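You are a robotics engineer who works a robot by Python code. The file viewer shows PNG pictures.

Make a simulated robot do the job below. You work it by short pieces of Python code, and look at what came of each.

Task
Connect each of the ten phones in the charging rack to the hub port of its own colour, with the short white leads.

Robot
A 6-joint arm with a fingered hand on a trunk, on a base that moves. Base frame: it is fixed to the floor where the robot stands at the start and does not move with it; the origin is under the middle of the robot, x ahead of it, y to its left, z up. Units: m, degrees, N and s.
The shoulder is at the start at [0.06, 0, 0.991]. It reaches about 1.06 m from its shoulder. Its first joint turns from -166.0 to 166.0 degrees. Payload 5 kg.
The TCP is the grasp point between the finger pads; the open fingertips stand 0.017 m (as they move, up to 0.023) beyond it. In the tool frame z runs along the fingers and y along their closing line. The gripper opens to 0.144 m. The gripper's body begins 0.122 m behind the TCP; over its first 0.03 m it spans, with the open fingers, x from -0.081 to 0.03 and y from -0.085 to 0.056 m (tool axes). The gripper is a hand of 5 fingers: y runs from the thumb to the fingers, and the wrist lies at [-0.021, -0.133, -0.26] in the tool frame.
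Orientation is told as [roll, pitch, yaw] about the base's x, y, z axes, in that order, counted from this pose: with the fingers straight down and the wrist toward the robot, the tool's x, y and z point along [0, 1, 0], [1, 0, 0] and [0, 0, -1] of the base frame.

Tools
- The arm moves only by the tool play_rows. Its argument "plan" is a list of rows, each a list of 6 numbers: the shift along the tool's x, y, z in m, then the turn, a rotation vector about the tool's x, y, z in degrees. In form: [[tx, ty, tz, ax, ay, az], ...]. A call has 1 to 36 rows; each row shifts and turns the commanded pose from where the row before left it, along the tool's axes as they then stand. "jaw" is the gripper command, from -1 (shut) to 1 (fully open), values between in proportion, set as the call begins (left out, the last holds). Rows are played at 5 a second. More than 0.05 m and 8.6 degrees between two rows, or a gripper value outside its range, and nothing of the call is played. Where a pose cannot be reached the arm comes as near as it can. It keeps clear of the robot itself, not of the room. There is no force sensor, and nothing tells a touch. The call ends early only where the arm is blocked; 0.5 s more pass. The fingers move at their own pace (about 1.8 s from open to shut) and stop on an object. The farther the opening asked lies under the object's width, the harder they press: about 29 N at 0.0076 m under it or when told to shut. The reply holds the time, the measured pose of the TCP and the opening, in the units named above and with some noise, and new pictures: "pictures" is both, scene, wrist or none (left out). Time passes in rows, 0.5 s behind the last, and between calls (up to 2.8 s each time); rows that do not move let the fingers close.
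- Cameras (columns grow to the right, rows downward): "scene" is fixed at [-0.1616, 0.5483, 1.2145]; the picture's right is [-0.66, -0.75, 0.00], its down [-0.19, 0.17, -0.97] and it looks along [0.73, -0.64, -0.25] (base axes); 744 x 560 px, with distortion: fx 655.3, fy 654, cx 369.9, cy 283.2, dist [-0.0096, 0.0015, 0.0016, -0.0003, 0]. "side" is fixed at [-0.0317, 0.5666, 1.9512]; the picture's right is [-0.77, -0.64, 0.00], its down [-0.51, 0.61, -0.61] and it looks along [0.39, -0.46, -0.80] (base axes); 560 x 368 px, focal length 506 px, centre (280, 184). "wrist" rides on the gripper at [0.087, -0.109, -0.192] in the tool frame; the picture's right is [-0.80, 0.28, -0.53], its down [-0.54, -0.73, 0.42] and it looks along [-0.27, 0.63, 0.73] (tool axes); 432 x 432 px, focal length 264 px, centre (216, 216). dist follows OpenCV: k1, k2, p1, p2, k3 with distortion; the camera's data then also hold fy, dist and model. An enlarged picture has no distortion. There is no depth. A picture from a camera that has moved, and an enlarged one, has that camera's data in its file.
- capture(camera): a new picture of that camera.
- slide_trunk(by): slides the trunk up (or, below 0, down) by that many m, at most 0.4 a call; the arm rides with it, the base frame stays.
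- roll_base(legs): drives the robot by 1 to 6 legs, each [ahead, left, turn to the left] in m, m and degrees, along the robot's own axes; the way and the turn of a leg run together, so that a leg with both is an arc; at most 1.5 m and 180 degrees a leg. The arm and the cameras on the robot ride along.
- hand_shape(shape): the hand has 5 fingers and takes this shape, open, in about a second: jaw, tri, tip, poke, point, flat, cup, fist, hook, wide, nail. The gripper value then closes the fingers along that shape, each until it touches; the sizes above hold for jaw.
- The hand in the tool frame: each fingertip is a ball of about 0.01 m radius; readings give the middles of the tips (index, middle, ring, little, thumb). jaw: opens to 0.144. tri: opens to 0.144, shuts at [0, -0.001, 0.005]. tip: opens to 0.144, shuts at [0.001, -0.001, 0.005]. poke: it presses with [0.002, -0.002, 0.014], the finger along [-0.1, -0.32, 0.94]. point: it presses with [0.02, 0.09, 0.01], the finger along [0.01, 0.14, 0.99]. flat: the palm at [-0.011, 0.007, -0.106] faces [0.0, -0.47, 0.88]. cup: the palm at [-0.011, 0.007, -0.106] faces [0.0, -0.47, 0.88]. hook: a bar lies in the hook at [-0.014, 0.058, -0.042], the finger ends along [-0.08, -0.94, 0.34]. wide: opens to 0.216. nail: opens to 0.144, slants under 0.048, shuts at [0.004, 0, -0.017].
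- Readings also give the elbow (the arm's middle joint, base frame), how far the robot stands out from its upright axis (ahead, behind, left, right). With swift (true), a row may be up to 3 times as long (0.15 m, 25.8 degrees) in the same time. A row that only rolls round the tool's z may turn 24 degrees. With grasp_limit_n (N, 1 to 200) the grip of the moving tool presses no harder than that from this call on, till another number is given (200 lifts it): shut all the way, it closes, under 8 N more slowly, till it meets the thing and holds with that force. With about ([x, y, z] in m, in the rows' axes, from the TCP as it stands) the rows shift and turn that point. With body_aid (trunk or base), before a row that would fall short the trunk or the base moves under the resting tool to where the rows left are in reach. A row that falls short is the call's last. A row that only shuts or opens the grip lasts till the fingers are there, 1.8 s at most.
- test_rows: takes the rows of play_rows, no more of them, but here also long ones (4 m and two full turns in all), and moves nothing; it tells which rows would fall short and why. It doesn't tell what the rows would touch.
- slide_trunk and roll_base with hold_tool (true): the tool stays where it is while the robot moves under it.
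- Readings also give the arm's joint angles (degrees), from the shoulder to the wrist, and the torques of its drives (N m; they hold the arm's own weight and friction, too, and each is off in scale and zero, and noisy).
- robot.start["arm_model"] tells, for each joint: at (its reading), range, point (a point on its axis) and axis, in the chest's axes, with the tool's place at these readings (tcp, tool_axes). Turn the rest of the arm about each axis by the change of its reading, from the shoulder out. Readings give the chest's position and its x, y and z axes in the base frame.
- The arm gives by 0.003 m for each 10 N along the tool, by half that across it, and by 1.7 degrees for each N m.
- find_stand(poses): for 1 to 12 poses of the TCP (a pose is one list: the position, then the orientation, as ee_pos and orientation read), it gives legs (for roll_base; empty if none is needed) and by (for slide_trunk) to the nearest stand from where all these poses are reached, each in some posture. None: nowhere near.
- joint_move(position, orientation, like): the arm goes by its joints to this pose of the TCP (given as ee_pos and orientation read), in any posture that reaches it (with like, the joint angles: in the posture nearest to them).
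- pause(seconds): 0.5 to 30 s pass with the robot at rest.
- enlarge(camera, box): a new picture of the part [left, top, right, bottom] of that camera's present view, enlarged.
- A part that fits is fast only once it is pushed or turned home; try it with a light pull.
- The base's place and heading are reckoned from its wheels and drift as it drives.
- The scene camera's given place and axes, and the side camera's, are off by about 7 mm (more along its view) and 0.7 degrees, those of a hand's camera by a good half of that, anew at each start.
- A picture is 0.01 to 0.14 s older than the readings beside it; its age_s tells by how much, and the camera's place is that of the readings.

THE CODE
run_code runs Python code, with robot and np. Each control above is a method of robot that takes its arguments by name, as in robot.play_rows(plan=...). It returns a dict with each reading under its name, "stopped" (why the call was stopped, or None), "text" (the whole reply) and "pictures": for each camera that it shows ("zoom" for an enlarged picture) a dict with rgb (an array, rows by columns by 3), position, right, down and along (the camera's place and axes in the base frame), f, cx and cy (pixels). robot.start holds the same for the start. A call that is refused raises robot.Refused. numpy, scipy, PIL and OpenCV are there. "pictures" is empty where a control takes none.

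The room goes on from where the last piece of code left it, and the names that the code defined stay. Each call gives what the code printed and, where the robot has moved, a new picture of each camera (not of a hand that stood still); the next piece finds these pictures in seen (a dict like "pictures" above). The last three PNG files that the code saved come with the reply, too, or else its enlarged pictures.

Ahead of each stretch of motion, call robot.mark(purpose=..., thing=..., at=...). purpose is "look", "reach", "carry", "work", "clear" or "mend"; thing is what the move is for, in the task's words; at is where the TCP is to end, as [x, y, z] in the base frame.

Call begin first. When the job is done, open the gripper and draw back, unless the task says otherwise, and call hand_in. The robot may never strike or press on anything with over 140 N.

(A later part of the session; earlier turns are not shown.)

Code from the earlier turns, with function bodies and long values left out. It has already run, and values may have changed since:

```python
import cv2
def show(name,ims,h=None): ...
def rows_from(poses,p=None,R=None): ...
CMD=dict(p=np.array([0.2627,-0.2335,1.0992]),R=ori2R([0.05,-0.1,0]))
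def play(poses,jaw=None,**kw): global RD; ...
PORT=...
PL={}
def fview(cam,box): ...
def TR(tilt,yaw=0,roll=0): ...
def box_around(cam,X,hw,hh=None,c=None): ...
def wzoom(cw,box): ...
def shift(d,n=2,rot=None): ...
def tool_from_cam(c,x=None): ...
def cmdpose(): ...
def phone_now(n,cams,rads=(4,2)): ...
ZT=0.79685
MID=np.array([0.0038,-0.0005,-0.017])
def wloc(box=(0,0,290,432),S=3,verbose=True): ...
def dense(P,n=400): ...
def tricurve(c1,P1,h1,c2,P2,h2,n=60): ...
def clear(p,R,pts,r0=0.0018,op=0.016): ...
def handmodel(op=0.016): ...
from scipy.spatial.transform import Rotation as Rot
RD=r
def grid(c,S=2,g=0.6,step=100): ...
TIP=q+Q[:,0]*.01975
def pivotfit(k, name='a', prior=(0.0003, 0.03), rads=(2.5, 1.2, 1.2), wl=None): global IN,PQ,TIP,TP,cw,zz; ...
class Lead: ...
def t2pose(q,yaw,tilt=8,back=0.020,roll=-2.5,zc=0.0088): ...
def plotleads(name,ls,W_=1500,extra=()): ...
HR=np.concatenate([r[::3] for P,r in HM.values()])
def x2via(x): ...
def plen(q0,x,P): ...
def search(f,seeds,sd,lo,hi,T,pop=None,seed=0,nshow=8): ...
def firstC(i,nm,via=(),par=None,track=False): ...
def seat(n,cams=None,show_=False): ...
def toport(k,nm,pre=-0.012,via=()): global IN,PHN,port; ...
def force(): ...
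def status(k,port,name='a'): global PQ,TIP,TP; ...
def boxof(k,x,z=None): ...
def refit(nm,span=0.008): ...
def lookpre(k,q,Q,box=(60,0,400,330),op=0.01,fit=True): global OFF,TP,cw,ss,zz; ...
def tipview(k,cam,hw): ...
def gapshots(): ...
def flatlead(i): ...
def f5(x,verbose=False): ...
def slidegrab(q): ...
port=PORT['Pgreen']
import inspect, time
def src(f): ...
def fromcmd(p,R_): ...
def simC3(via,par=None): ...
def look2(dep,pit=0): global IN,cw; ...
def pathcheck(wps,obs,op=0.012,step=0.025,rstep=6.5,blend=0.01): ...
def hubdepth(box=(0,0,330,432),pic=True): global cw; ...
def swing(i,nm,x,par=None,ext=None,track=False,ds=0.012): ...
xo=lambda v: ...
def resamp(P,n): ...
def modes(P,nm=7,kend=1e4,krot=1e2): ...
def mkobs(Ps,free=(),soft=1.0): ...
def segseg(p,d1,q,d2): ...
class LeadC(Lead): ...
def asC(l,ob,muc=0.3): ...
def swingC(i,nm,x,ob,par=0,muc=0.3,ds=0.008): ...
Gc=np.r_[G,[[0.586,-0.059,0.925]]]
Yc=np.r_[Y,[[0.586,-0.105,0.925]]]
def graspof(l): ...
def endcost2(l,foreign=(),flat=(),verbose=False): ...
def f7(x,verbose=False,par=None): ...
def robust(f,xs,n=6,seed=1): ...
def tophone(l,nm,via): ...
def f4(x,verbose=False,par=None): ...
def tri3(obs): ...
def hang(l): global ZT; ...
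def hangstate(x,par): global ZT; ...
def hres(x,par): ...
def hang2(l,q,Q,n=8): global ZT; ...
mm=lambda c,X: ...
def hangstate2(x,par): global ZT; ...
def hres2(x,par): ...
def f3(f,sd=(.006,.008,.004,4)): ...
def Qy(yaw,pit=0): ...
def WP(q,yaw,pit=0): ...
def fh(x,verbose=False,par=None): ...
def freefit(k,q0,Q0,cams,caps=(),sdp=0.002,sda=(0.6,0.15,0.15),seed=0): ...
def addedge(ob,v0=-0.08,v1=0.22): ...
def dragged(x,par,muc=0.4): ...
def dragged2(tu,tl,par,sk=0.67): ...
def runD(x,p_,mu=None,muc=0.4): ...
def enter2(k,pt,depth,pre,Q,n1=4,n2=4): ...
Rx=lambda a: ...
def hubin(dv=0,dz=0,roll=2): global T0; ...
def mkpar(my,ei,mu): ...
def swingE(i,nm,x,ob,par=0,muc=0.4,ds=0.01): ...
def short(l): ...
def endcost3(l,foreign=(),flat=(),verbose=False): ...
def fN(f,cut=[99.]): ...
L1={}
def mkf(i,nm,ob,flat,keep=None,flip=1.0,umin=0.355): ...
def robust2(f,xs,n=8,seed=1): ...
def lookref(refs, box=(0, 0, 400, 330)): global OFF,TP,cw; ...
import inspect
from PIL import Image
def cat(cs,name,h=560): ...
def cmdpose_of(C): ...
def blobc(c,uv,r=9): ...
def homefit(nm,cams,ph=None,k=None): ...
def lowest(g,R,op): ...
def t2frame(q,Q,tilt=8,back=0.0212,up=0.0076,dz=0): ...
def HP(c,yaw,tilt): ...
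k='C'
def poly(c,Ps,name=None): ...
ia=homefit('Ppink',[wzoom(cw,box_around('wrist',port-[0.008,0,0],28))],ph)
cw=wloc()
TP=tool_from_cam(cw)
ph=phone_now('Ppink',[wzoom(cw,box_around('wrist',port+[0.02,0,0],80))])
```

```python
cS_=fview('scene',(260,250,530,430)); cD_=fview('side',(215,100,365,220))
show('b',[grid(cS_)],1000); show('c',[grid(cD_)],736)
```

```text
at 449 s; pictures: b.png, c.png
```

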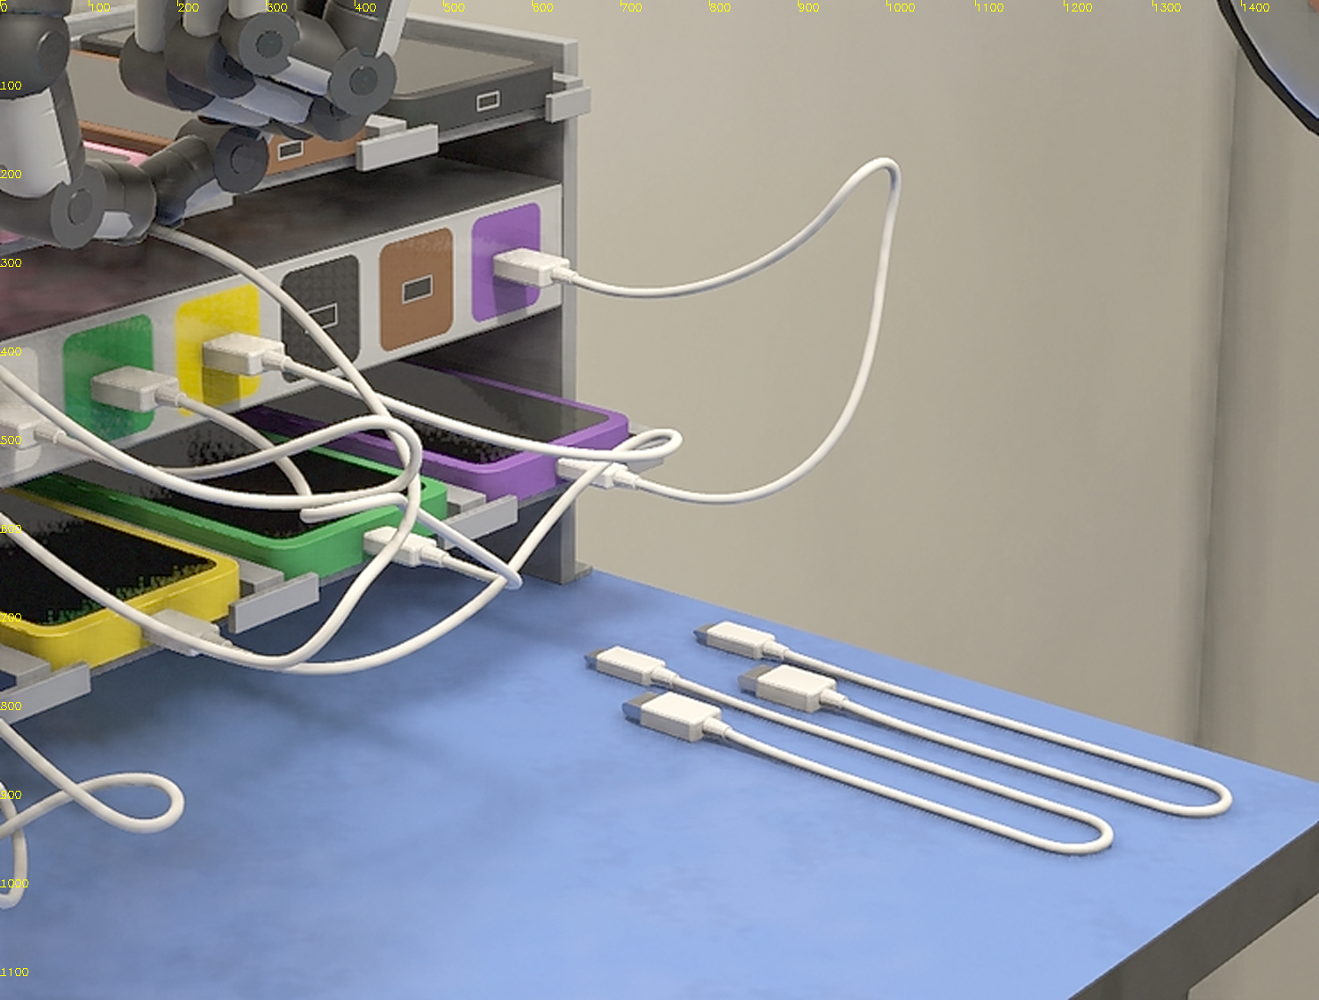

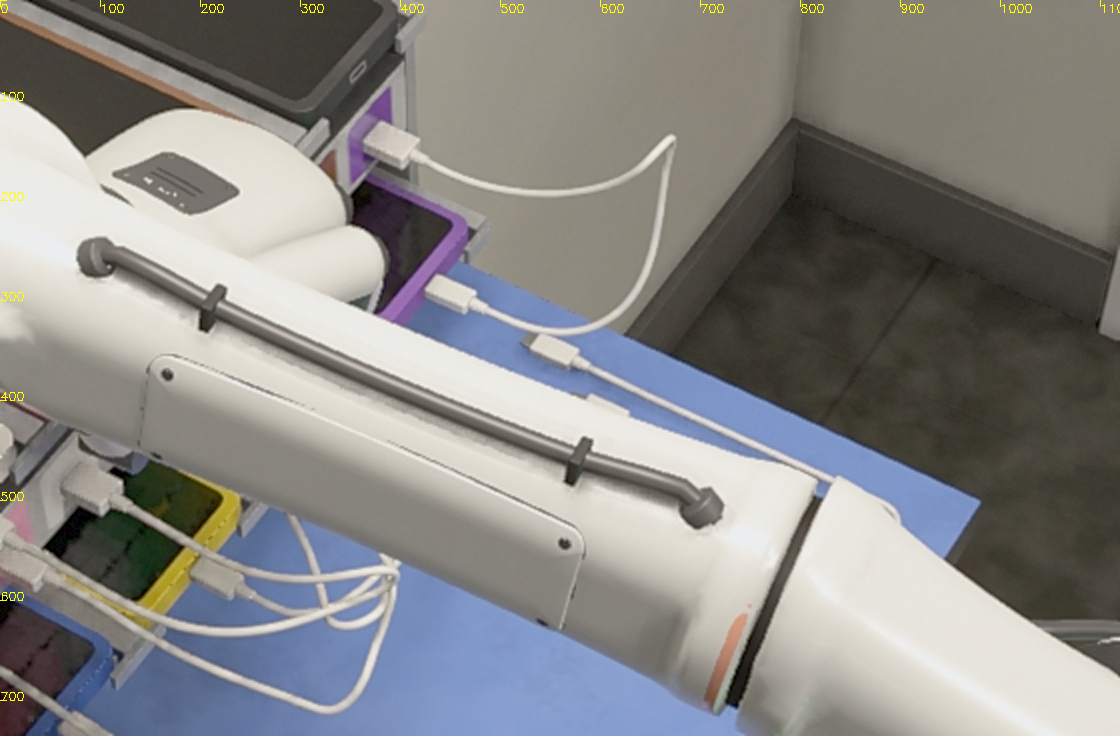

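```python
Pu=tricurve(cS_,np.array([(572,277),(600,287),(640,292),(700,287),(750,268),(800,236),(840,195),(865,168),(885,162),(896,180),(886,230),(878,300),(865,380),(835,437),(790,478),(735,498),(690,497),(637,483)],float),1000,cD_,np.array([(428,162),(470,180),(520,191),(570,191),(620,178),(655,155),(672,137),(668,170),(660,220),(645,275),(615,312),(580,329),(540,331),(487,311)],float),736)
print(np.round(Pu[::4]*1e3).astype(int).tolist(), np.linalg.norm(np.diff(Pu,axis=0),axis=1).sum())
print(np.round(dense(Yc,20)*1e3).astype(int).tolist())
for nm in ('A8','A9'):
  for tl in (8,15,22):
    g,R=t2pose(np.r_[PL[nm][:2],0],np.degrees(PL[nm][2]),tl,back=0.0212,zc=0.011)
    print(nm,tl,'yellow',clear(g,R,dense(Yc),op=0.009),'\n     purple',clear(g,R,dense(Pu),op=0.009))
def plothand(name,poses,curves,box=(0.28,0.66,-0.40,0.05),S=2200):
    W=int((box[3]-box[2])*S); H=int((box[1]-box[0])*S); im=np.full((H,W+700,3),255,np.uint8)
    top=lambda P:np.c_[(box[3]-P[:,1])*S,(box[1]-P[:,0])*S].astype(np.int32)
    side=lambda P:np.c_[(P[:,0]-0.33)*S+W,(1.1-P[:,2])*S+10].astype(np.int32)
    cv2.polylines(im,[top(np.array([[.313,.2235,0],[.313,-.297,0],[.66,-.297,0]]))],False,(0,0,255),1); cv2.polylines(im,[side(np.array([[.313,0,ZT],[.66,0,ZT]]))],False,(0,0,255),1)
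    for u in (0.568,0.6159,0.5,0.45,0.4): cv2.polylines(im,[top(np.array([[u,.2,0],[u,-.27,0]]))],False,(170,170,170),1)
    for g,R in poses:
        for k_,(P,r) in handmodel(0.009).items():
            X=g+P@R.T
            for f in (top,side):
                for uv,r_,x in zip(f(X)[::3],r[::3],X[::3]):
                    if x[2]<0.97 or f is side: cv2.circle(im,tuple(int(a) for a in uv),int(r_*S),(255,150,150) if k_=='thumb' else (150,150,255) if k_=='index' else (200,200,200),1)
    cols=[(200,170,0),(150,0,150),(0,150,0),(255,100,150),(0,0,0),(220,0,0),(0,0,220),(0,150,150)]
    for P,c in zip(curves,cols):
        for f in (top,side): cv2.polylines(im,[f(P)],False,c,3)
    Image.fromarray(im).save(name+'.png')
plothand('a',[t2pose(np.r_[PL['A8'][:2],0],0,12,back=0.0212,zc=0.011)],[Yc,Pu,Gc])
plothand('b',[t2pose(np.r_[PL['A9'][:2],0],0,12,back=0.0212,zc=0.011)],[Yc,Pu,Gc])
```

```text
[[585, -242, 925], [563, -245, 924], [539, -246, 928], [518, -248, 938], [500, -250, 951], [484, -250, 967], [475, -261, 979], [475, -269, 961], [473, -260, 944], [474, -261, 924], [476, -257, 906], [480, -248, 890], [490, -239, 876], [505, -230, 868], [525, -225, 866]] 0.31368253275063346
[[544, -37, 862], [528, -41, 859], [515, -50, 859], [506, -64, 860], [502, -80, 864], [501, -96, 868], [500, -111, 874], [500, -126, 881], [499, -140, 889], [495, -151, 900], [486, -162, 908], [474, -155, 910], [481, -141, 908], [494, -132, 909], [508, -124, 911], [523, -116, 915], [538, -111, 918], [554, -107, 921], [569, -105, 925], [586, -105, 925]]
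A8 8 yellow {'index': 79.1, 'thumb': -19.7, 'middle': 54.6, 'ring': 56.7, 'little': 64.3, 'palm': 1.5} 
     purple {'index': -11.7, 'thumb': 65.1, 'middle': 10.7, 'ring': 34.6, 'little': 61.5, 'palm': -8.1}
A8 15 yellow {'index': 80.7, 'thumb': -7.1, 'middle': 59.2, 'ring': 64.7, 'little': 74.4, 'palm': 7.3} 
     purple {'index': -4.1, 'thumb': 65.2, 'middle': 21.4, 'ring': 45.4, 'little': 71.9, 'palm': -3.1}
A8 22 yellow {'index': 83.6, 'thumb': 5.4, 'middle': 64.4, 'ring': 72.9, 'little': 84.4, 'palm': 16.7} 
     purple {'index': 6.2, 'thumb': 65.3, 'middle': 31.8, 'ring': 55.9, 'little': 82.1, 'palm': 6.1}
A9 8 yellow {'index': 123.8, 'thumb': 17.8, 'middle': 88.7, 'ring': 92.3, 'little': 99.9, 'palm': 34.6} 
     purple {'index': 29.3, 'thumb': 33.7, 'middle': 34.1, 'ring': 53.1, 'little': 69.2, 'palm': -4.8}
A9 15 yellow {'index': 126.2, 'thumb': 26.3, 'middle': 92.6, 'ring': 99.0, 'little': 108.2, 'palm': 42.0} 
     purple {'index': 34.1, 'thumb': 39.2, 'middle': 40.4, 'ring': 61.2, 'little': 78.2, 'palm': 8.0}
A9 22 yellow {'index': 129.3, 'thumb': 35.9, 'middle': 97.0, 'ring': 105.8, 'little': 116.6, 'palm': 51.1} 
     purple {'index': 40.6, 'thumb': 45.7, 'middle': 46.7, 'ring': 69.2, 'little': 86.9, 'palm': 20.8}
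at 449 s; pictures: a.png, b.png
```

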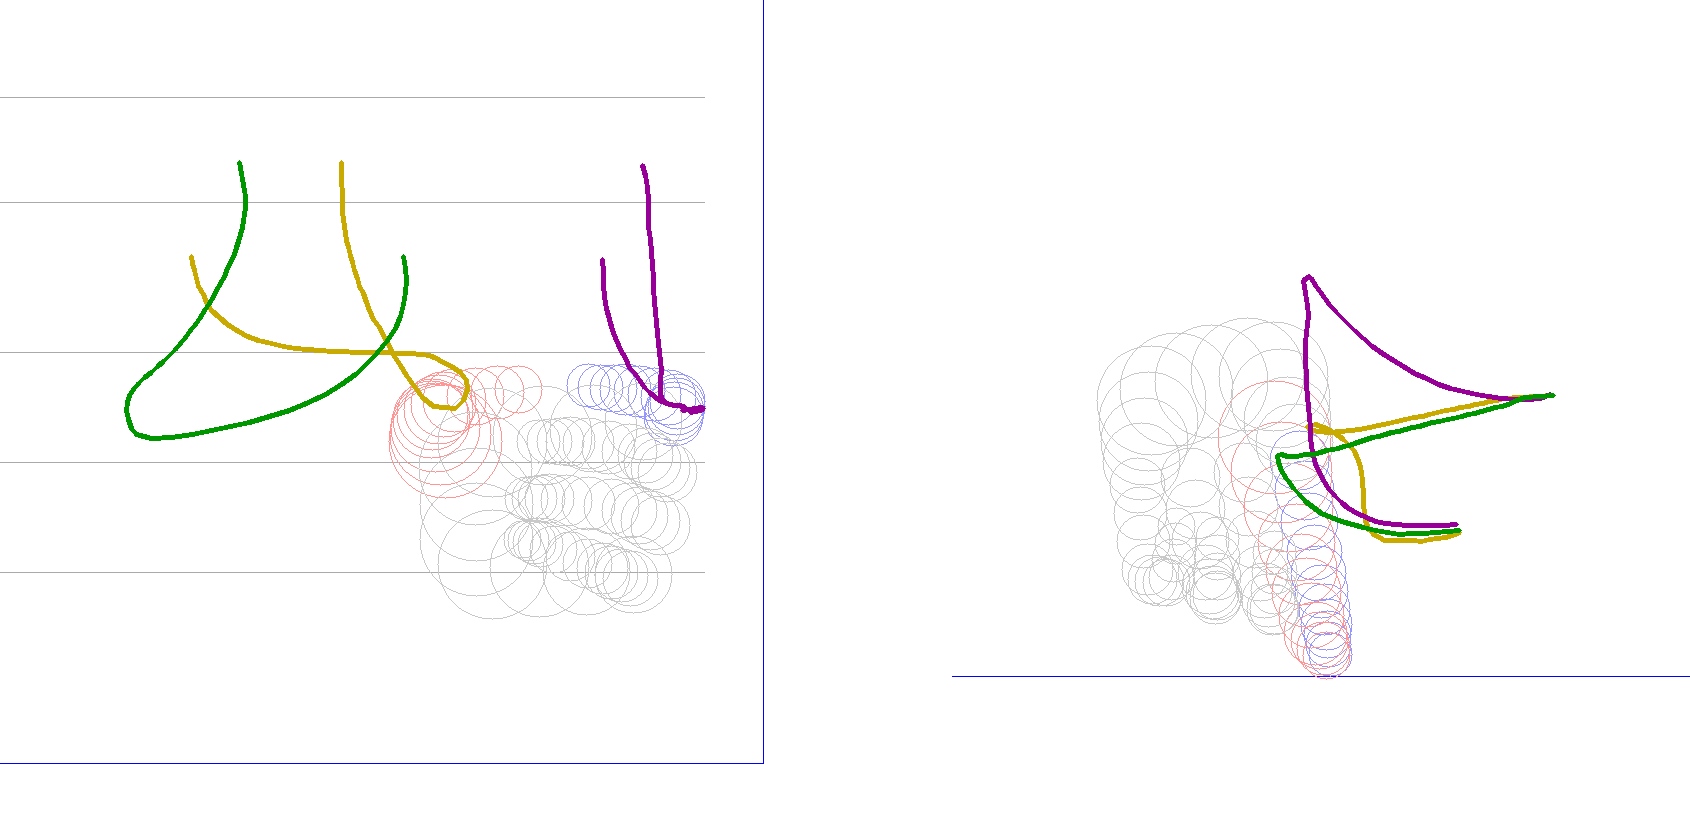

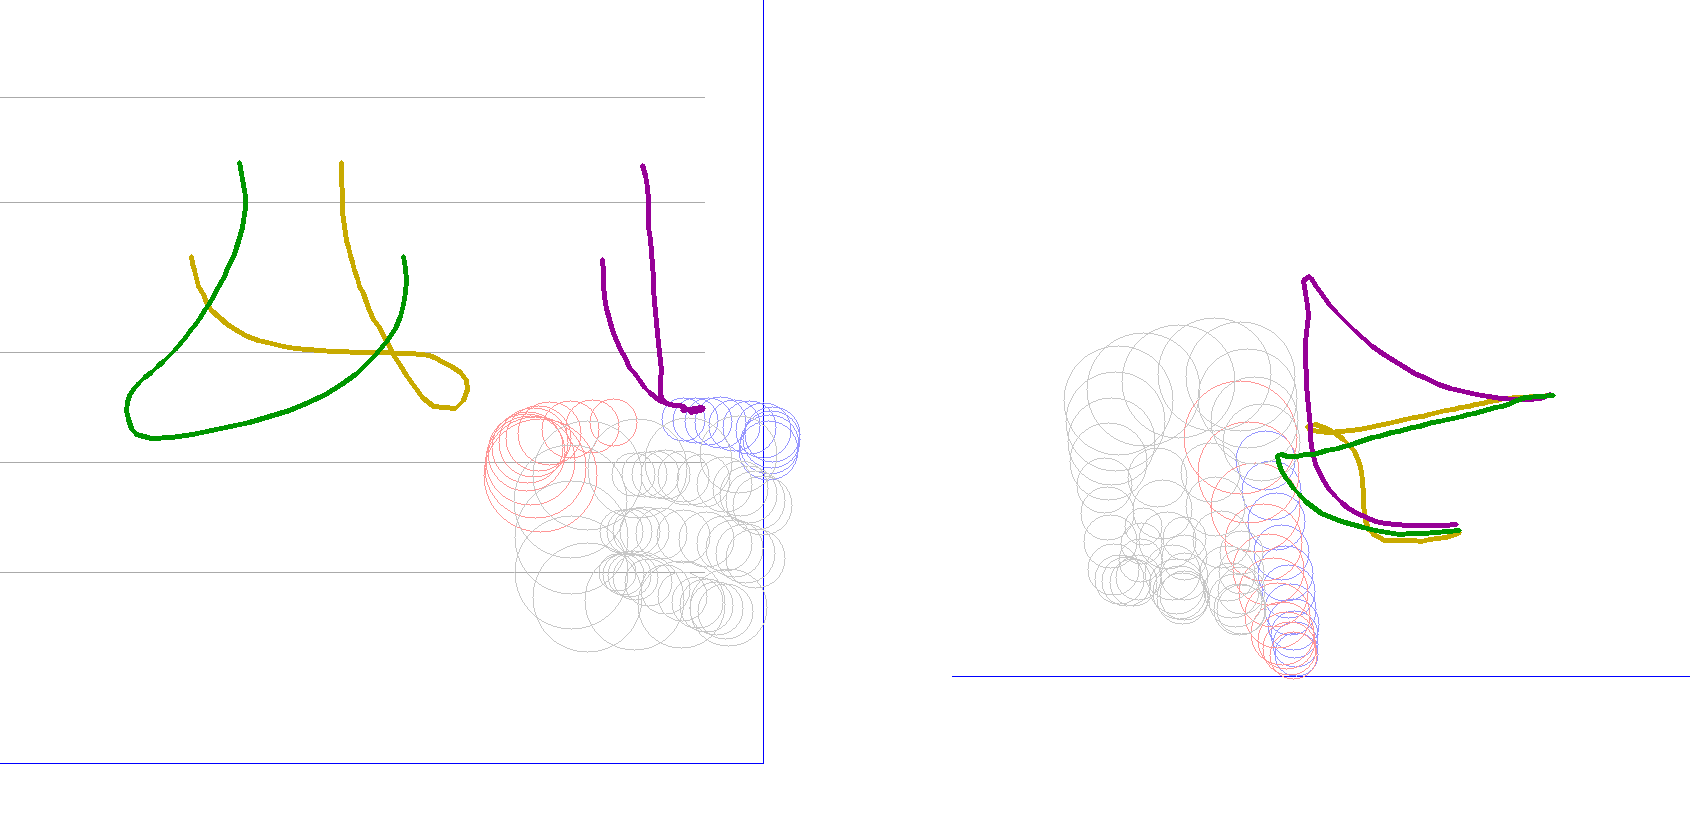

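```python
OFF=np.array([-0.0011,-0.0004,-0.0035])
p0,R0=cmdpose(); up1=(p0+[-0.008,0,0.022],R0)
q8=np.r_[PL['A8'][:2],ZT+0.004]
g,R=t2pose(q8,np.degrees(PL['A8'][2]),13,back=0.0212,zc=0.011)
pre=(g+[-0.005,0,0.015]-OFF,R)
PkL=np.array([(0.575,-0.036,0.986),(0.54,-0.037,0.98),(0.50,-0.035,0.96),(0.475,-0.03,0.93),(0.46,-0.01,0.89),(0.47,0.02,0.875),(0.52,0.035,0.89),(0.586,0.033,0.925)])
def HPs(c,yaw,tilt): 
    R_=TR(tilt,yaw,-2.5); return (np.array(c)-R_@MID-OFF,R_)
HP=None
wps=[up1,HPs((0.47,-0.09,1.02),0,8),HPs((0.42,-0.18,0.97),0,11),HPs((0.425,-0.2013,0.855),0,13),HPs((0.455,-0.2013,0.83),0,13),pre]
pp=pathcheck(wps,{'pink':dense(PkL),'gr':dense(Gc),'ye':dense(Yc),'pu':dense(Pu)},op=0.01,step=0.04,rstep=6.5,blend=0.02)
print(len(pp), robot.test_rows(plan=rows_from(pp))['text'][:100])
```

```text
[562 -39 991] -1 pink thu 13 | gr ind 71 | ye ind 84 | pu ind 178 rack 34.8 cam [ 638   79 1186]
[541 -49 998] -1 pink thu 20 | gr ind 84 | ye ind 90 | pu ind 164 rack 56.2 cam [ 614   69 1195]
[510 -67 999] 0 pink thu 31 | gr thu 91 | ye ind 92 | pu ind 141 rack 85.0 cam [ 578   51 1197]
[476 -88 999] 0 pink thu 52 | gr thu 104 | ye ind 98 | pu ind 120 rack 118.8 cam [ 538   31 1199]
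[ 451 -119  985] 0 pink thu 66 | gr thu 109 | ye ind 84 | pu ind 92 rack 141.6 cam [ 508   -1 1187]
[ 430 -156  965] 0 pink thu 89 | gr thu 108 | ye thu 71 | pu ind 64 rack 160.5 cam [ 483  -37 1168]
[ 417 -184  937] 0 pink thu 110 | gr thu 104 | ye thu 60 | pu ind 53 rack 165.3 cam [ 466  -65 1141]
[ 418 -193  894] 0 pink thu 110 | gr thu 80 | ye thu 45 | pu ind 47 rack 146.5 cam [ 464  -74 1099]
[ 420 -200  854] 0 pink thu 113 | gr thu 69 | ye thu 48 | pu ind 46 rack 137.6 cam [ 464  -82 1059]
[ 434 -204  825] 0 pink thu 112 | gr thu 59 | ye thu 37 | pu ind 37 rack 124.4 cam [ 476  -85 1030]
[ 457 -204  810] 1 pink thu 104 | gr thu 40 | ye thu 15 | pu ind 16 rack 102.0 cam [ 499  -85 1015]
[ 475 -204  803] 1 pink thu 100 | gr thu 27 | ye thu -3 | pu ind -0 rack 84.5 cam [ 517  -85 1008]
12 every row is in reach
fingertips at the last pose, as now bent (base frame): [[0.503, -0.142, 0.823]
at 449 s; pictures: scene, wrist, side
```

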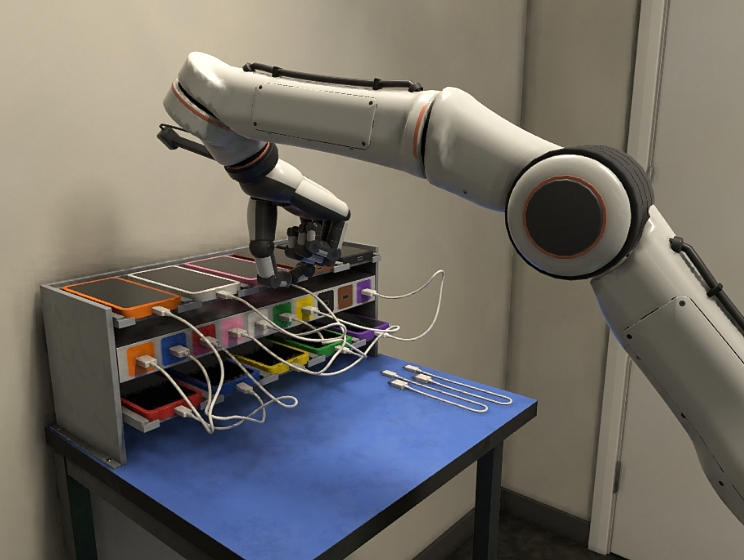

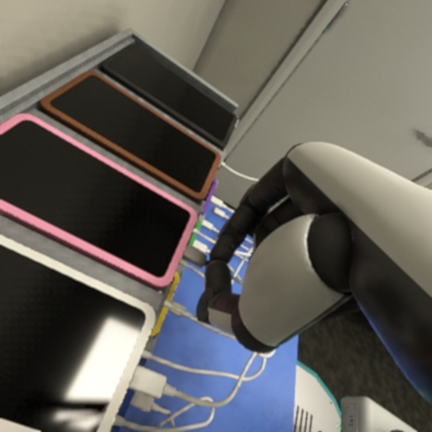

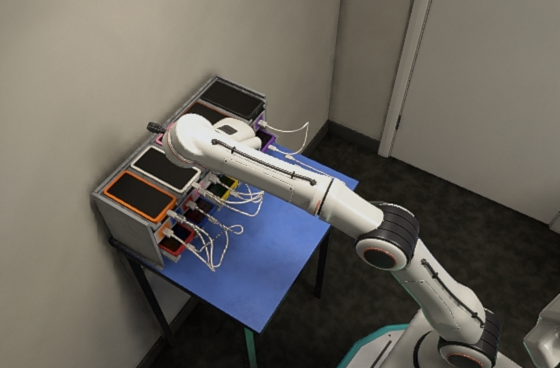

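```python
hm=handmodel(0.012); print(len(HR),{k_:len(v[0]) for k_,v in hm.items()})
for st in (1,2,3,4,5):
    print(st,sum(len(v[0][::st]) for v in hm.values()),len(np.concatenate([v[0] for v in hm.values()])[::st]))
print(list(L1.keys()))
```

```text
66 {'index': 31, 'thumb': 31, 'middle': 31, 'ring': 31, 'little': 31, 'palm': 31}
1 186 186
2 96 93
3 66 62
4 48 47
5 42 38
[(7, 0), (7, 2), (7, 1), (7, 3)]
at 449 s; pictures: none, as the robot has not moved
```

```python
HP=np.concatenate([v[0][::3] for v in hm.values()]); print(np.abs(np.concatenate([v[1][::3] for v in hm.values()])-HR).max())
WLn=np.array([(0.577,0.058,0.986),(0.54,0.052,0.97),(0.50,0.03,0.935),(0.475,-0.01,0.925),(0.478,-0.035,0.935),(0.50,-0.03,0.93),(0.54,-0.015,0.92),(0.586,-0.013,0.925)])
ob8=addedge(mkobs([Yc,Pu,Gc,PkL]),-0.3,0.1)
INA=(np.array([0.027,0.004,-0.0065]),TR(15).T@Rot.from_euler('y',-9,degrees=True).as_matrix())
STAT=np.r_[dense(Yc,40),dense(Pu,40),dense(Gc,30),dense(PkL,30)]
def handpose(q,yaw):
    R=Qy(yaw,0)@INA[1].T; return np.array(q)-R@INA[0],R
def handpen(q0,x,P,obs=None):
    obs=STAT if obs is None else obs
    W=[(q0,0)]+x2via(np.array(x)); worst=0
    for (a,ya),(b,yb) in zip(W[:-1],W[1:]):
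        for t in (0.25,0.5,0.75,1):
            g_,R_=handpose(a+(b-a)*t,ya+(yb-ya)*t); X=g_+HP@R_.T
            worst=max(worst,(HR[:,None]+0.002-np.linalg.norm(X[:,None]-obs[None],axis=2)).max())
    return worst
def mkf2(i,nm,ob,flat,extra=None,obs=None,**kw):
    f0=mkf(i,nm,ob,flat,**kw); q0=np.r_[PL['A%d'%i][:2],ZT+0.024]-[0.01,0,0]
    def f(x,verbose=False,par=0):
        hp=(max(handpen(q0,x,PORT[nm],obs)+0.002,0)/0.006)**2
        if hp>15 and not verbose: return 20+hp
        import io,contextlib
        if verbose: r=f0(x,True,par)
        else:
            with contextlib.redirect_stdout(io.StringIO()): r=f0(x,True,par)
        if np.isscalar(r): return r
        c=r[0]+hp+(extra(r[1]) if extra else 0)
        return (c,r[1]) if verbose else c
    return f
ex8=lambda l:(min(l.fq[1]+0.12,0)/0.02)**2+(min(l.xs[len(l.xs)//2:,1].min()+0.15,0)/0.015)**2
f8=mkf2(8,'Hblack',ob8,[flatlead(9)],ex8,flip=0.0)
S8=[[0.447,-0.18,0.855,0,0.388,-0.10,1.052,0,0.409,-0.09,1.085,-4,0.515,-0.14,0.968,24],
    [0.44,-0.16,0.855,0,0.388,-0.02,1.052,0,0.409,-0.02,1.085,-4,0.515,-0.14,0.968,24],
    [0.44,-0.16,0.855,0,0.388,-0.05,1.02,0,0.42,-0.10,1.06,10,0.515,-0.15,0.968,24]]
t_=time.time(); ls=[]
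for x in S8:
    c,l=f8(np.array(x),True); ls.append(l); print(c,handpen(np.r_[PL['A8'][:2],ZT+0.024]-[0.01,0,0],x,0),time.time()-t_)
plotleads('a',ls,extra=[Yc,Pu,Gc,PkL])
```

```text
0.0
(388,-129,802 r85 p2 y167) {'roll': 12.0, 'yaw': 1.2, 'for': 1.3}
35.219870646307655 0 0.8848552703857422
(404,-74,802 r83 p2 y146) {'roll': 12.0, 'yaw': 1.0, 'for': 1.6}
28.04410910573288 0 1.7201852798461914
(412,-137,803 r83 p8 y167) {'roll': 12.0, 'yaw': 1.3, 'for': 1.1}
42.43137295347214 0 2.4507555961608887
at 449 s; pictures: a.png
```

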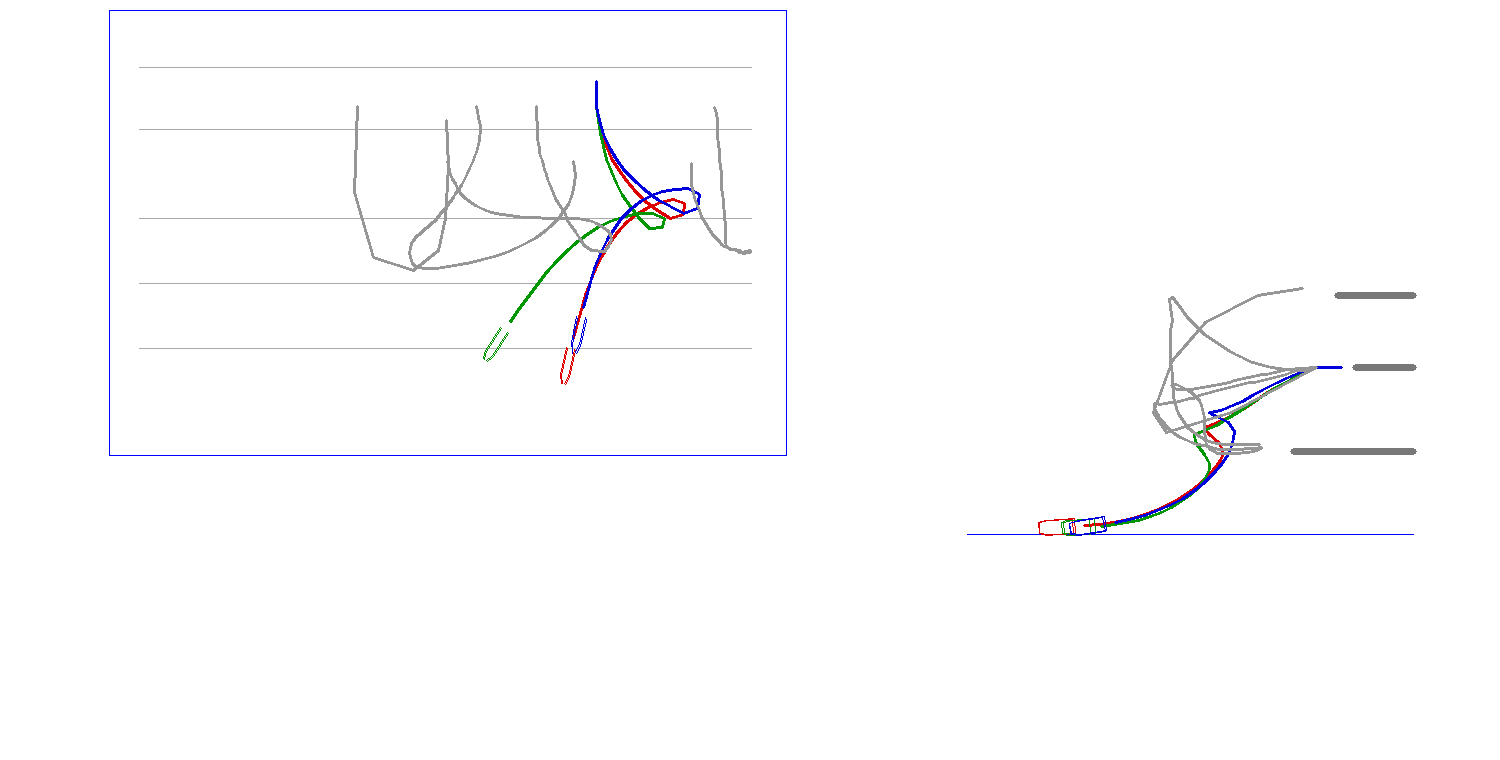

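```python
SD=np.array([.02,.04,.025,15, .025,.05,.035,20, .03,.05,.035,20, .008,.02,.008,4])
lo=np.array([.39,-.24,.83,-60, .35,-.27,.87,-70, .35,-.27,.93,-70, .49,-.19,.958,20]); hi=np.array([.46,-.05,.95,90, .50,.12,1.12,90, .53,.12,1.12,90, .535,-.06,1.02,40])
S8b=S8+[[0.44,-0.16,0.855,0,0.388,0.03,1.052,0,0.42,0.02,1.085,-4,0.515,-0.10,0.975,24],
 [0.43,-0.12,0.86,30,0.40,0.0,0.97,40,0.46,-0.05,1.04,30,0.52,-0.11,0.975,26],
 [0.43,-0.15,0.86,-20,0.39,-0.05,1.0,-40,0.45,-0.06,1.06,-20,0.52,-0.11,0.975,24]]
pop8=search(f8,S8b,SD,lo,hi,270)
```

```text
469
23.6 [([460, -147, 873], 16), ([386, -35, 961], 28), ([412, 86, 1096], 52), ([530, -60, 969], 20)]
23.6 [([460, -167, 865], 4), ([376, -11, 973], 34), ([405, 89, 1093], 42), ([535, -60, 972], 20)]
23.7 [([460, -163, 873], 4), ([369, -1, 986], 32), ([408, 96, 1089], 42), ([534, -60, 973], 21)]
23.7 [([460, -158, 865], 12), ([371, -3, 969], 28), ([421, 83, 1095], 51), ([534, -67, 978], 20)]
23.7 [([449, -150, 868], 9), ([372, -12, 961], 26), ([421, 86, 1102], 39), ([535, -60, 975], 21)]
23.8 [([450, -149, 882], 5), ([382, -38, 985], 46), ([414, 86, 1097], 27), ([528, -66, 970], 21)]
23.8 [([460, -147, 878], 22), ([394, -44, 962], 33), ([407, 89, 1091], 48), ([533, -60, 968], 22)]
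23.8 [([456, -157, 870], 16), ([391, -46, 963], 27), ([404, 95, 1095], 59), ([530, -63, 973], 20)]
at 449 s; pictures: none, as the robot has not moved
```

```python
ls=[]
for c,x in pop8[:2]+pop8[100:101]:
    c,l=f8(x,True); ls.append(l); T=np.array(l.tr); tp=T[:,-4:].mean(1); print(round(c,1),'amax',round(l.amax,3),'umin',tp[:,0].min(),'vmin',tp[:,1].min(),'ex',ex8(l),'plen',plen(L1[8,0].q,x,PORT['Hblack'])/0.15)
plotleads('a',ls,extra=[Yc,Pu,Gc,PkL])
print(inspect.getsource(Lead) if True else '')
```

```text
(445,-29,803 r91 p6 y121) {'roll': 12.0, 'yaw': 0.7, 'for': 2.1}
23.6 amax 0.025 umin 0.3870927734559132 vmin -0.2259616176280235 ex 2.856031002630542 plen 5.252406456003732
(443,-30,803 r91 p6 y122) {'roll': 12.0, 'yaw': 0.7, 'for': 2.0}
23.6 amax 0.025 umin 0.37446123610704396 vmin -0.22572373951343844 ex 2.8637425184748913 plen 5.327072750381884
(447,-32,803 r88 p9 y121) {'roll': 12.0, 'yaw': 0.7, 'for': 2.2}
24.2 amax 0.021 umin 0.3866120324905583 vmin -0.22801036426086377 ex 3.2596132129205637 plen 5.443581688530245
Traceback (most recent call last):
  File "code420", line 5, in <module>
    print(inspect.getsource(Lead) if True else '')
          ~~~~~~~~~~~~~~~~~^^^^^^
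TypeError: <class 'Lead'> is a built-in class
at 449 s; pictures: a.png
```

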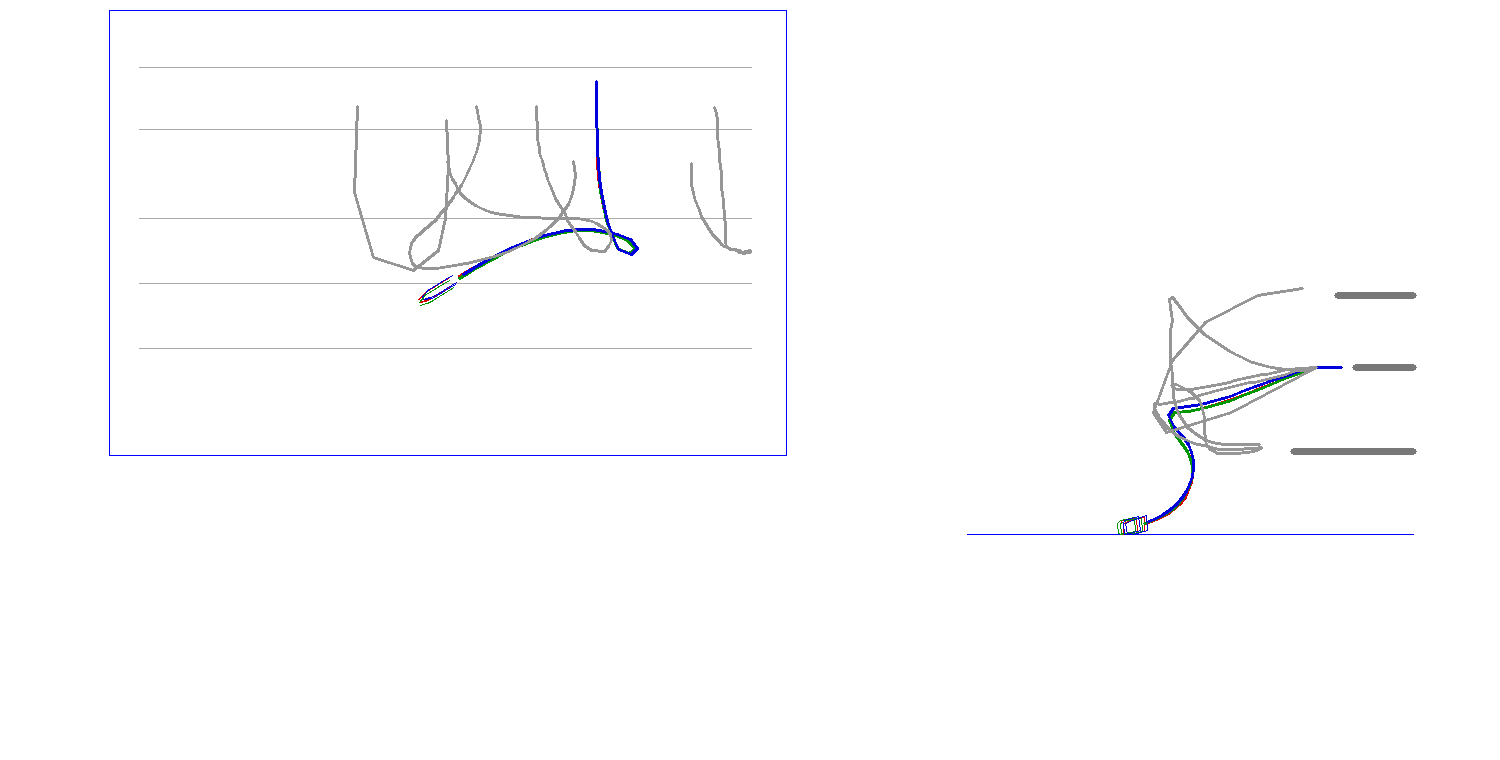

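```python
import os; print(os.cpu_count(), len(os.sched_getaffinity(0)))
def sample(i,nm,ob,T,seed=0,obs=None,lo=None,hi=None):
    rs=np.random.RandomState(seed); out=[]; t=time.time(); q0=np.r_[PL['A%d'%i][:2],ZT+0.024]-[0.01,0,0]; pv=PORT[nm][1]
    lo=np.array([.38,-.25,.83,-70, .35,-.28,.86,-80, .36,-.28,.93,-80, .49,pv-.04,.958,-20]) if lo is None else lo
    hi=np.array([.46,-.05,.93,110, .47,.10,1.10,130, .52,.10,1.10,110, .535,pv+.07,1.03,50]) if hi is None else hi
    while time.time()-t<T:
        x=lo+(hi-lo)*rs.rand(len(lo))
        if handpen(q0,x,0,obs)>0.004: continue
        try: l=swingE(i,nm,x,ob,0,.4,ds=0.014)
        except np.linalg.LinAlgError: continue
        l.tr=np.array(l.tr)[::2,-4:].mean(1); out.append((x,l))
    return out
SM8=sample(8,'Hblack',ob8,270)
print(len(SM8))
for x,l in SM8:
    if abs(graspof(l)[4])<45: print(short(l),round(l.amax,3),np.round(l.tr[:,:2].min(0),3),[(np.round(v[0]*1e3).astype(int).tolist(),round(v[1])) for v in x2via(x)])
```

```text
112), ([367, -197, 1089], 73), ([493, -166, 984], 2)]
(524,-246,803 r2 p18 y-82) 0.018 [ 0.464 -0.26 ] [([384, -216, 858], -42), ([449, -82, 913], 98), ([482, -133, 1073], 41), ([518, -180, 987], -15)]
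(464,-190,807 r-173 p38 y193) 0 [ 0.413 -0.226] [([385, -77, 893], -60), ([380, -223, 1000], 39), ([418, 9, 941], 77), ([530, -171, 1026], 31)]
(439,-207,803 r0 p20 y229) 0.011 [ 0.428 -0.245] [([424, -214, 905], 45), ([352, -255, 882], -28), ([404, -23, 1041], 86), ([527, -105, 1000], -13)]
(397,-244,801 r2 p12 y221) 0.035 [ 0.383 -0.255] [([447, -143, 925], 34), ([464, -72, 901], 122), ([374, -211, 1099], 68), ([528, -139, 985], -1)]
(483,-248,802 r2 p17 y-104) 0.021 [ 0.46  -0.263] [([384, -241, 863], -30), ([430, -216, 1078], 123), ([436, -261, 959], -29), ([529, -94, 1028], -2)]
(468,-167,805 r169 p27 y175) 0 [ 0.387 -0.226] [([398, -68, 872], 18), ([433, -143, 1086], -23), ([515, -132, 1063], 74), ([518, -102, 1001], 22)]
(483,-170,809 r170 p49 y174) 0 [ 0.462 -0.226] [([389, -58, 840], 15), ([418, -14, 925], 28), ([422, -243, 950], -3), ([490, -189, 962], 34)]
(495,-254,802 r2 p16 y-99) 0.005 [ 0.455 -0.271] [([446, -158, 831], -42), ([401, -251, 1014], -39), ([455, -276, 955], -18), ([494, -83, 975], 43)]
(482,-249,802 r2 p17 y-104) 0.021 [ 0.422 -0.265] [([380, -96, 920], -24), ([366, 12, 1035], 87), ([507, -263, 1021], 70), ([513, -131, 999], -19)]
(519,-222,804 r3 p22 y-83) 0.006 [ 0.489 -0.238] [([450, -126, 898], 12), ([389, -100, 1044], 112), ([439, -78, 1055], 102), ([520, -98, 987], -7)]
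(493,-279,802 r2 p15 y-97) 0.029 [ 0.461 -0.296] [([436, -201, 919], -56), ([407, -114, 1067], 123), ([513, -259, 1098], 47), ([501, -150, 1022], 44)]
(472,-261,802 r2 p15 y-107) 0.028 [ 0.46  -0.277] [([390, -221, 834], 1), ([391, -24, 899], 87), ([453, -238, 1082], 81), ([524, -139, 1002], -6)]
(477,-155,808 r151 p41 y161) 0 [ 0.418 -0.226] [([388, -82, 844], -65), ([398, 15, 944], 99), ([466, -11, 1018], 32), ([497, -94, 989], 11)]
(522,-239,803 r3 p21 y-82) 0.01 [ 0.497 -0.255] [([389, -154, 912], 59), ([375, -122, 1028], 108), ([507, -88, 1001], 44), ([520, -84, 994], 18)]
(457,-186,807 r-177 p37 y190) 0 [ 0.441 -0.243] [([401, -235, 851], 42), ([416, -87, 878], 6), ([364, -32, 972], 54), ([514, -185, 968], 44)]
(472,-181,809 r-171 p47 y188) 0.003 [ 0.451 -0.228] [([413, -222, 881], 32), ([428, -12, 870], -1), ([420, -215, 985], -72), ([511, -135, 993], -10)]
(414,-226,802 r1 p15 y222) 0.026 [ 0.402 -0.237] [([401, -175, 888], -63), ([436, -207, 1080], -28), ([426, -195, 1040], -8), ([501, -98, 1009], 13)]
(464,-172,807 r179 p36 y182) 0 [ 0.442 -0.226] [([401, -72, 867], -16), ([386, 55, 902], 95), ([436, -181, 1029], -27), ([513, -124, 1000], 37)]
(370,-167,802 r0 p15 y192) 0.023 [ 0.354 -0.228] [([398, -116, 857], 95), ([407, 18, 872], 74), ([384, -197, 1076], -56), ([503, -151, 1024], -10)]
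(461,-231,803 r1 p18 y243) 0.012 [ 0.455 -0.246] [([429, -209, 859], 10), ([416, -213, 1003], 48), ([425, -204, 987], -61), ([524, -190, 982], 45)]
(455,-242,803 r1 p17 y242) 0.018 [ 0.437 -0.256] [([388, -228, 923], -31), ([382, -68, 977], 37), ([418, -126, 959], 14), ([509, -88, 967], 23)]
(521,-258,802 r3 p14 y-87) 0.008 [ 0.474 -0.273] [([394, -147, 925], -20), ([446, -158, 921], 64), ([483, -275, 1029], 21), ([508, -105, 984], 18)]
(552,-231,804 r4 p22 y-64) 0.016 [ 0.484 -0.244] [([417, -239, 846], 27), ([469, -105, 1010], 99), ([507, -141, 958], 105), ([514, -94, 979], -14)]
(450,-77,802 r34 p2 y140) 0 [ 0.355 -0.226] [([413, -134, 873], -1), ([467, -92, 1047], 26), ([397, 80, 1080], -53), ([530, -170, 999], 45)]
(375,-190,801 r-175 p8 y187) 0 [ 0.328 -0.226] [([395, -84, 877], -43), ([351, -174, 1094], -73), ([506, -258, 1044], -14), ([510, -167, 982], 2)]
(497,-239,803 r2 p18 y-97) 0.016 [ 0.472 -0.254] [([391, -173, 861], 5), ([459, -118, 1079], 89), ([406, -159, 993], 35), ([520, -84, 1025], 23)]
(482,-243,803 r1 p18 y-104) 0.016 [ 0.464 -0.258] [([418, -227, 869], -16), ([461, -205, 1033], -35), ([460, -59, 1008], 75), ([500, -139, 1029], -7)]
(442,-161,804 r173 p22 y170) 0.017 [ 0.419 -0.227] [([425, -135, 928], -56), ([407, -98, 993], -45), ([387, -122, 1033], -22), ([512, -83, 960], 13)]
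(454,-248,802 r1 p15 y242) 0.008 [ 0.391 -0.263] [([393, -96, 847], 31), ([424, -220, 1080], -68), ([507, -237, 1083], -10), ([526, -148, 1011], 40)]
(407,-219,802 r1 p15 y218) 0.026 [ 0.395 -0.23 ] [([433, -211, 834], -26), ([362, -13, 997], 87), ([424, -181, 1076], 27), ([511, -93, 983], 9)]
(493,-233,803 r1 p20 y-99) 0.01 [ 0.481 -0.249] [([402, -220, 894], -34), ([420, -206, 876], 14), ([462, -244, 1023], 3), ([501, -172, 975], 43)]
(540,-220,804 r4 p23 y-69) 0.004 [ 0.484 -0.228] [([442, -133, 885], -61), ([431, -65, 984], 81), ([485, -198, 961], 45), ([505, -141, 961], 10)]
(491,-241,803 r1 p20 y-99) 0.012 [ 0.472 -0.255] [([411, -116, 870], 39), ([414, -163, 880], -54), ([452, -252, 1007], 91), ([516, -84, 979], 25)]
(497,-179,812 r25 p66 y-21) 0.004 [ 0.483 -0.229] [([415, -55, 885], 75), ([442, -127, 878], -55), ([519, 47, 989], 78), ([530, -90, 1021], -7)]
(586,-212,804 r5 p23 y-38) 0.006 [ 0.485 -0.226] [([411, -65, 853], 6), ([427, -91, 866], 66), ([507, -52, 1029], 79), ([527, -171, 988], 37)]
(458,-101,803 r24 p13 y148) 0 [ 0.409 -0.225] [([392, -154, 909], -25), ([454, 75, 887], -56), ([463, -83, 1084], 72), ([513, -184, 965], 11)]
(478,-177,808 r176 p43 y180) 0 [ 0.456 -0.227] [([404, -61, 897], -21), ([393, -249, 920], -13), ([463, -214, 1045], -58), ([530, -122, 1000], -7)]
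(435,-84,802 r8 p12 y148) 0 [ 0.418 -0.227] [([448, -96, 842], 30), ([466, 35, 1069], -25), ([476, -151, 1071], -60), ([521, -120, 977], 24)]
(470,-234,803 r1 p18 y248) 0.02 [ 0.46  -0.248] [([402, -109, 846], 82), ([453, -65, 913], 119), ([398, -163, 1005], 19), ([510, -191, 1020], -18)]
(446,-198,805 r-172 p28 y197) 0 [ 0.423 -0.228] [([451, -85, 924], -13), ([372, -259, 1025], -47), ([387, -192, 977], -39), ([517, -135, 1005], 25)]
(503,-242,803 r2 p19 y-93) 0.014 [ 0.479 -0.256] [([448, -243, 886], -1), ([445, -193, 1006], -23), ([398, -155, 941], 62), ([530, -189, 1005], 19)]
(477,-257,802 r2 p14 y-106) 0.008 [ 0.452 -0.273] [([452, -113, 872], 34), ([365, -218, 914], 21), ([403, -242, 1018], 53), ([494, -111, 960], 29)]
(553,-230,803 r4 p22 y-64) 0.009 [ 0.508 -0.243] [([456, -159, 837], -19), ([368, -90, 903], 129), ([427, -133, 941], 34), ([496, -162, 980], -13)]
(408,-201,802 r-176 p17 y193) 0 [ 0.386 -0.235] [([446, -228, 878], -18), ([378, -195, 1021], 87), ([425, -159, 1054], -29), ([529, -159, 962], 13)]
(451,-184,808 r-151 p40 y195) 0.008 [ 0.433 -0.225] [([414, -185, 831], 63), ([403, -143, 904], 23), ([403, -87, 973], -24), ([509, -124, 1019], 0)]
(498,-234,803 r2 p20 y-96) 0.012 [ 0.451 -0.25 ] [([383, -181, 837], -19), ([458, -199, 1048], 3), ([419, 41, 1000], 107), ([499, -95, 978], 19)]
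(401,-234,802 r1 p13 y219) 0.031 [ 0.389 -0.245] [([390, -241, 867], -38), ([409, -188, 869], 71), ([413, -215, 1091], 13), ([515, -85, 967], -7)]
(491,-188,810 r-164 p57 y196) 0 [ 0.477 -0.226] [([417, -93, 848], -17), ([430, -159, 1035], 87), ([493, -71, 994], 38), ([498, -169, 1017], 37)]
(503,-266,801 r3 p12 y-95) 0.014 [ 0.42  -0.282] [([413, -157, 873], 11), ([377, -197, 1060], 60), ([516, -219, 1087], 65), ([514, -119, 1018], 17)]
(408,-198,802 r-176 p13 y191) 0.0 [ 0.381 -0.226] [([428, -101, 858], -46), ([364, -183, 1059], 11), ([391, -172, 989], -41), ([514, -129, 1014], 29)]
(478,-264,802 r2 p13 y-106) 0.01 [ 0.46  -0.281] [([400, -218, 920], 79), ([351, -271, 977], 96), ([508, -206, 1068], -1), ([519, -157, 967], 30)]
(530,-241,803 r3 p21 y-78) 0.01 [ 0.482 -0.255] [([412, -219, 846], -38), ([416, -108, 1009], 126), ([457, -194, 975], -42), ([525, -137, 966], 41)]
(440,-258,802 r2 p13 y237) 0.009 [ 0.432 -0.272] [([397, -246, 906], -7), ([441, -231, 1021], -71), ([455, -270, 1049], 70), ([509, -152, 975], 40)]
(497,-243,803 r2 p20 y-96) 0.012 [ 0.466 -0.257] [([394, -227, 863], -19), ([394, -251, 914], 28), ([519, -122, 1000], -26), ([515, -97, 1006], 50)]
at 449 s; pictures: none, as the robot has not moved
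```

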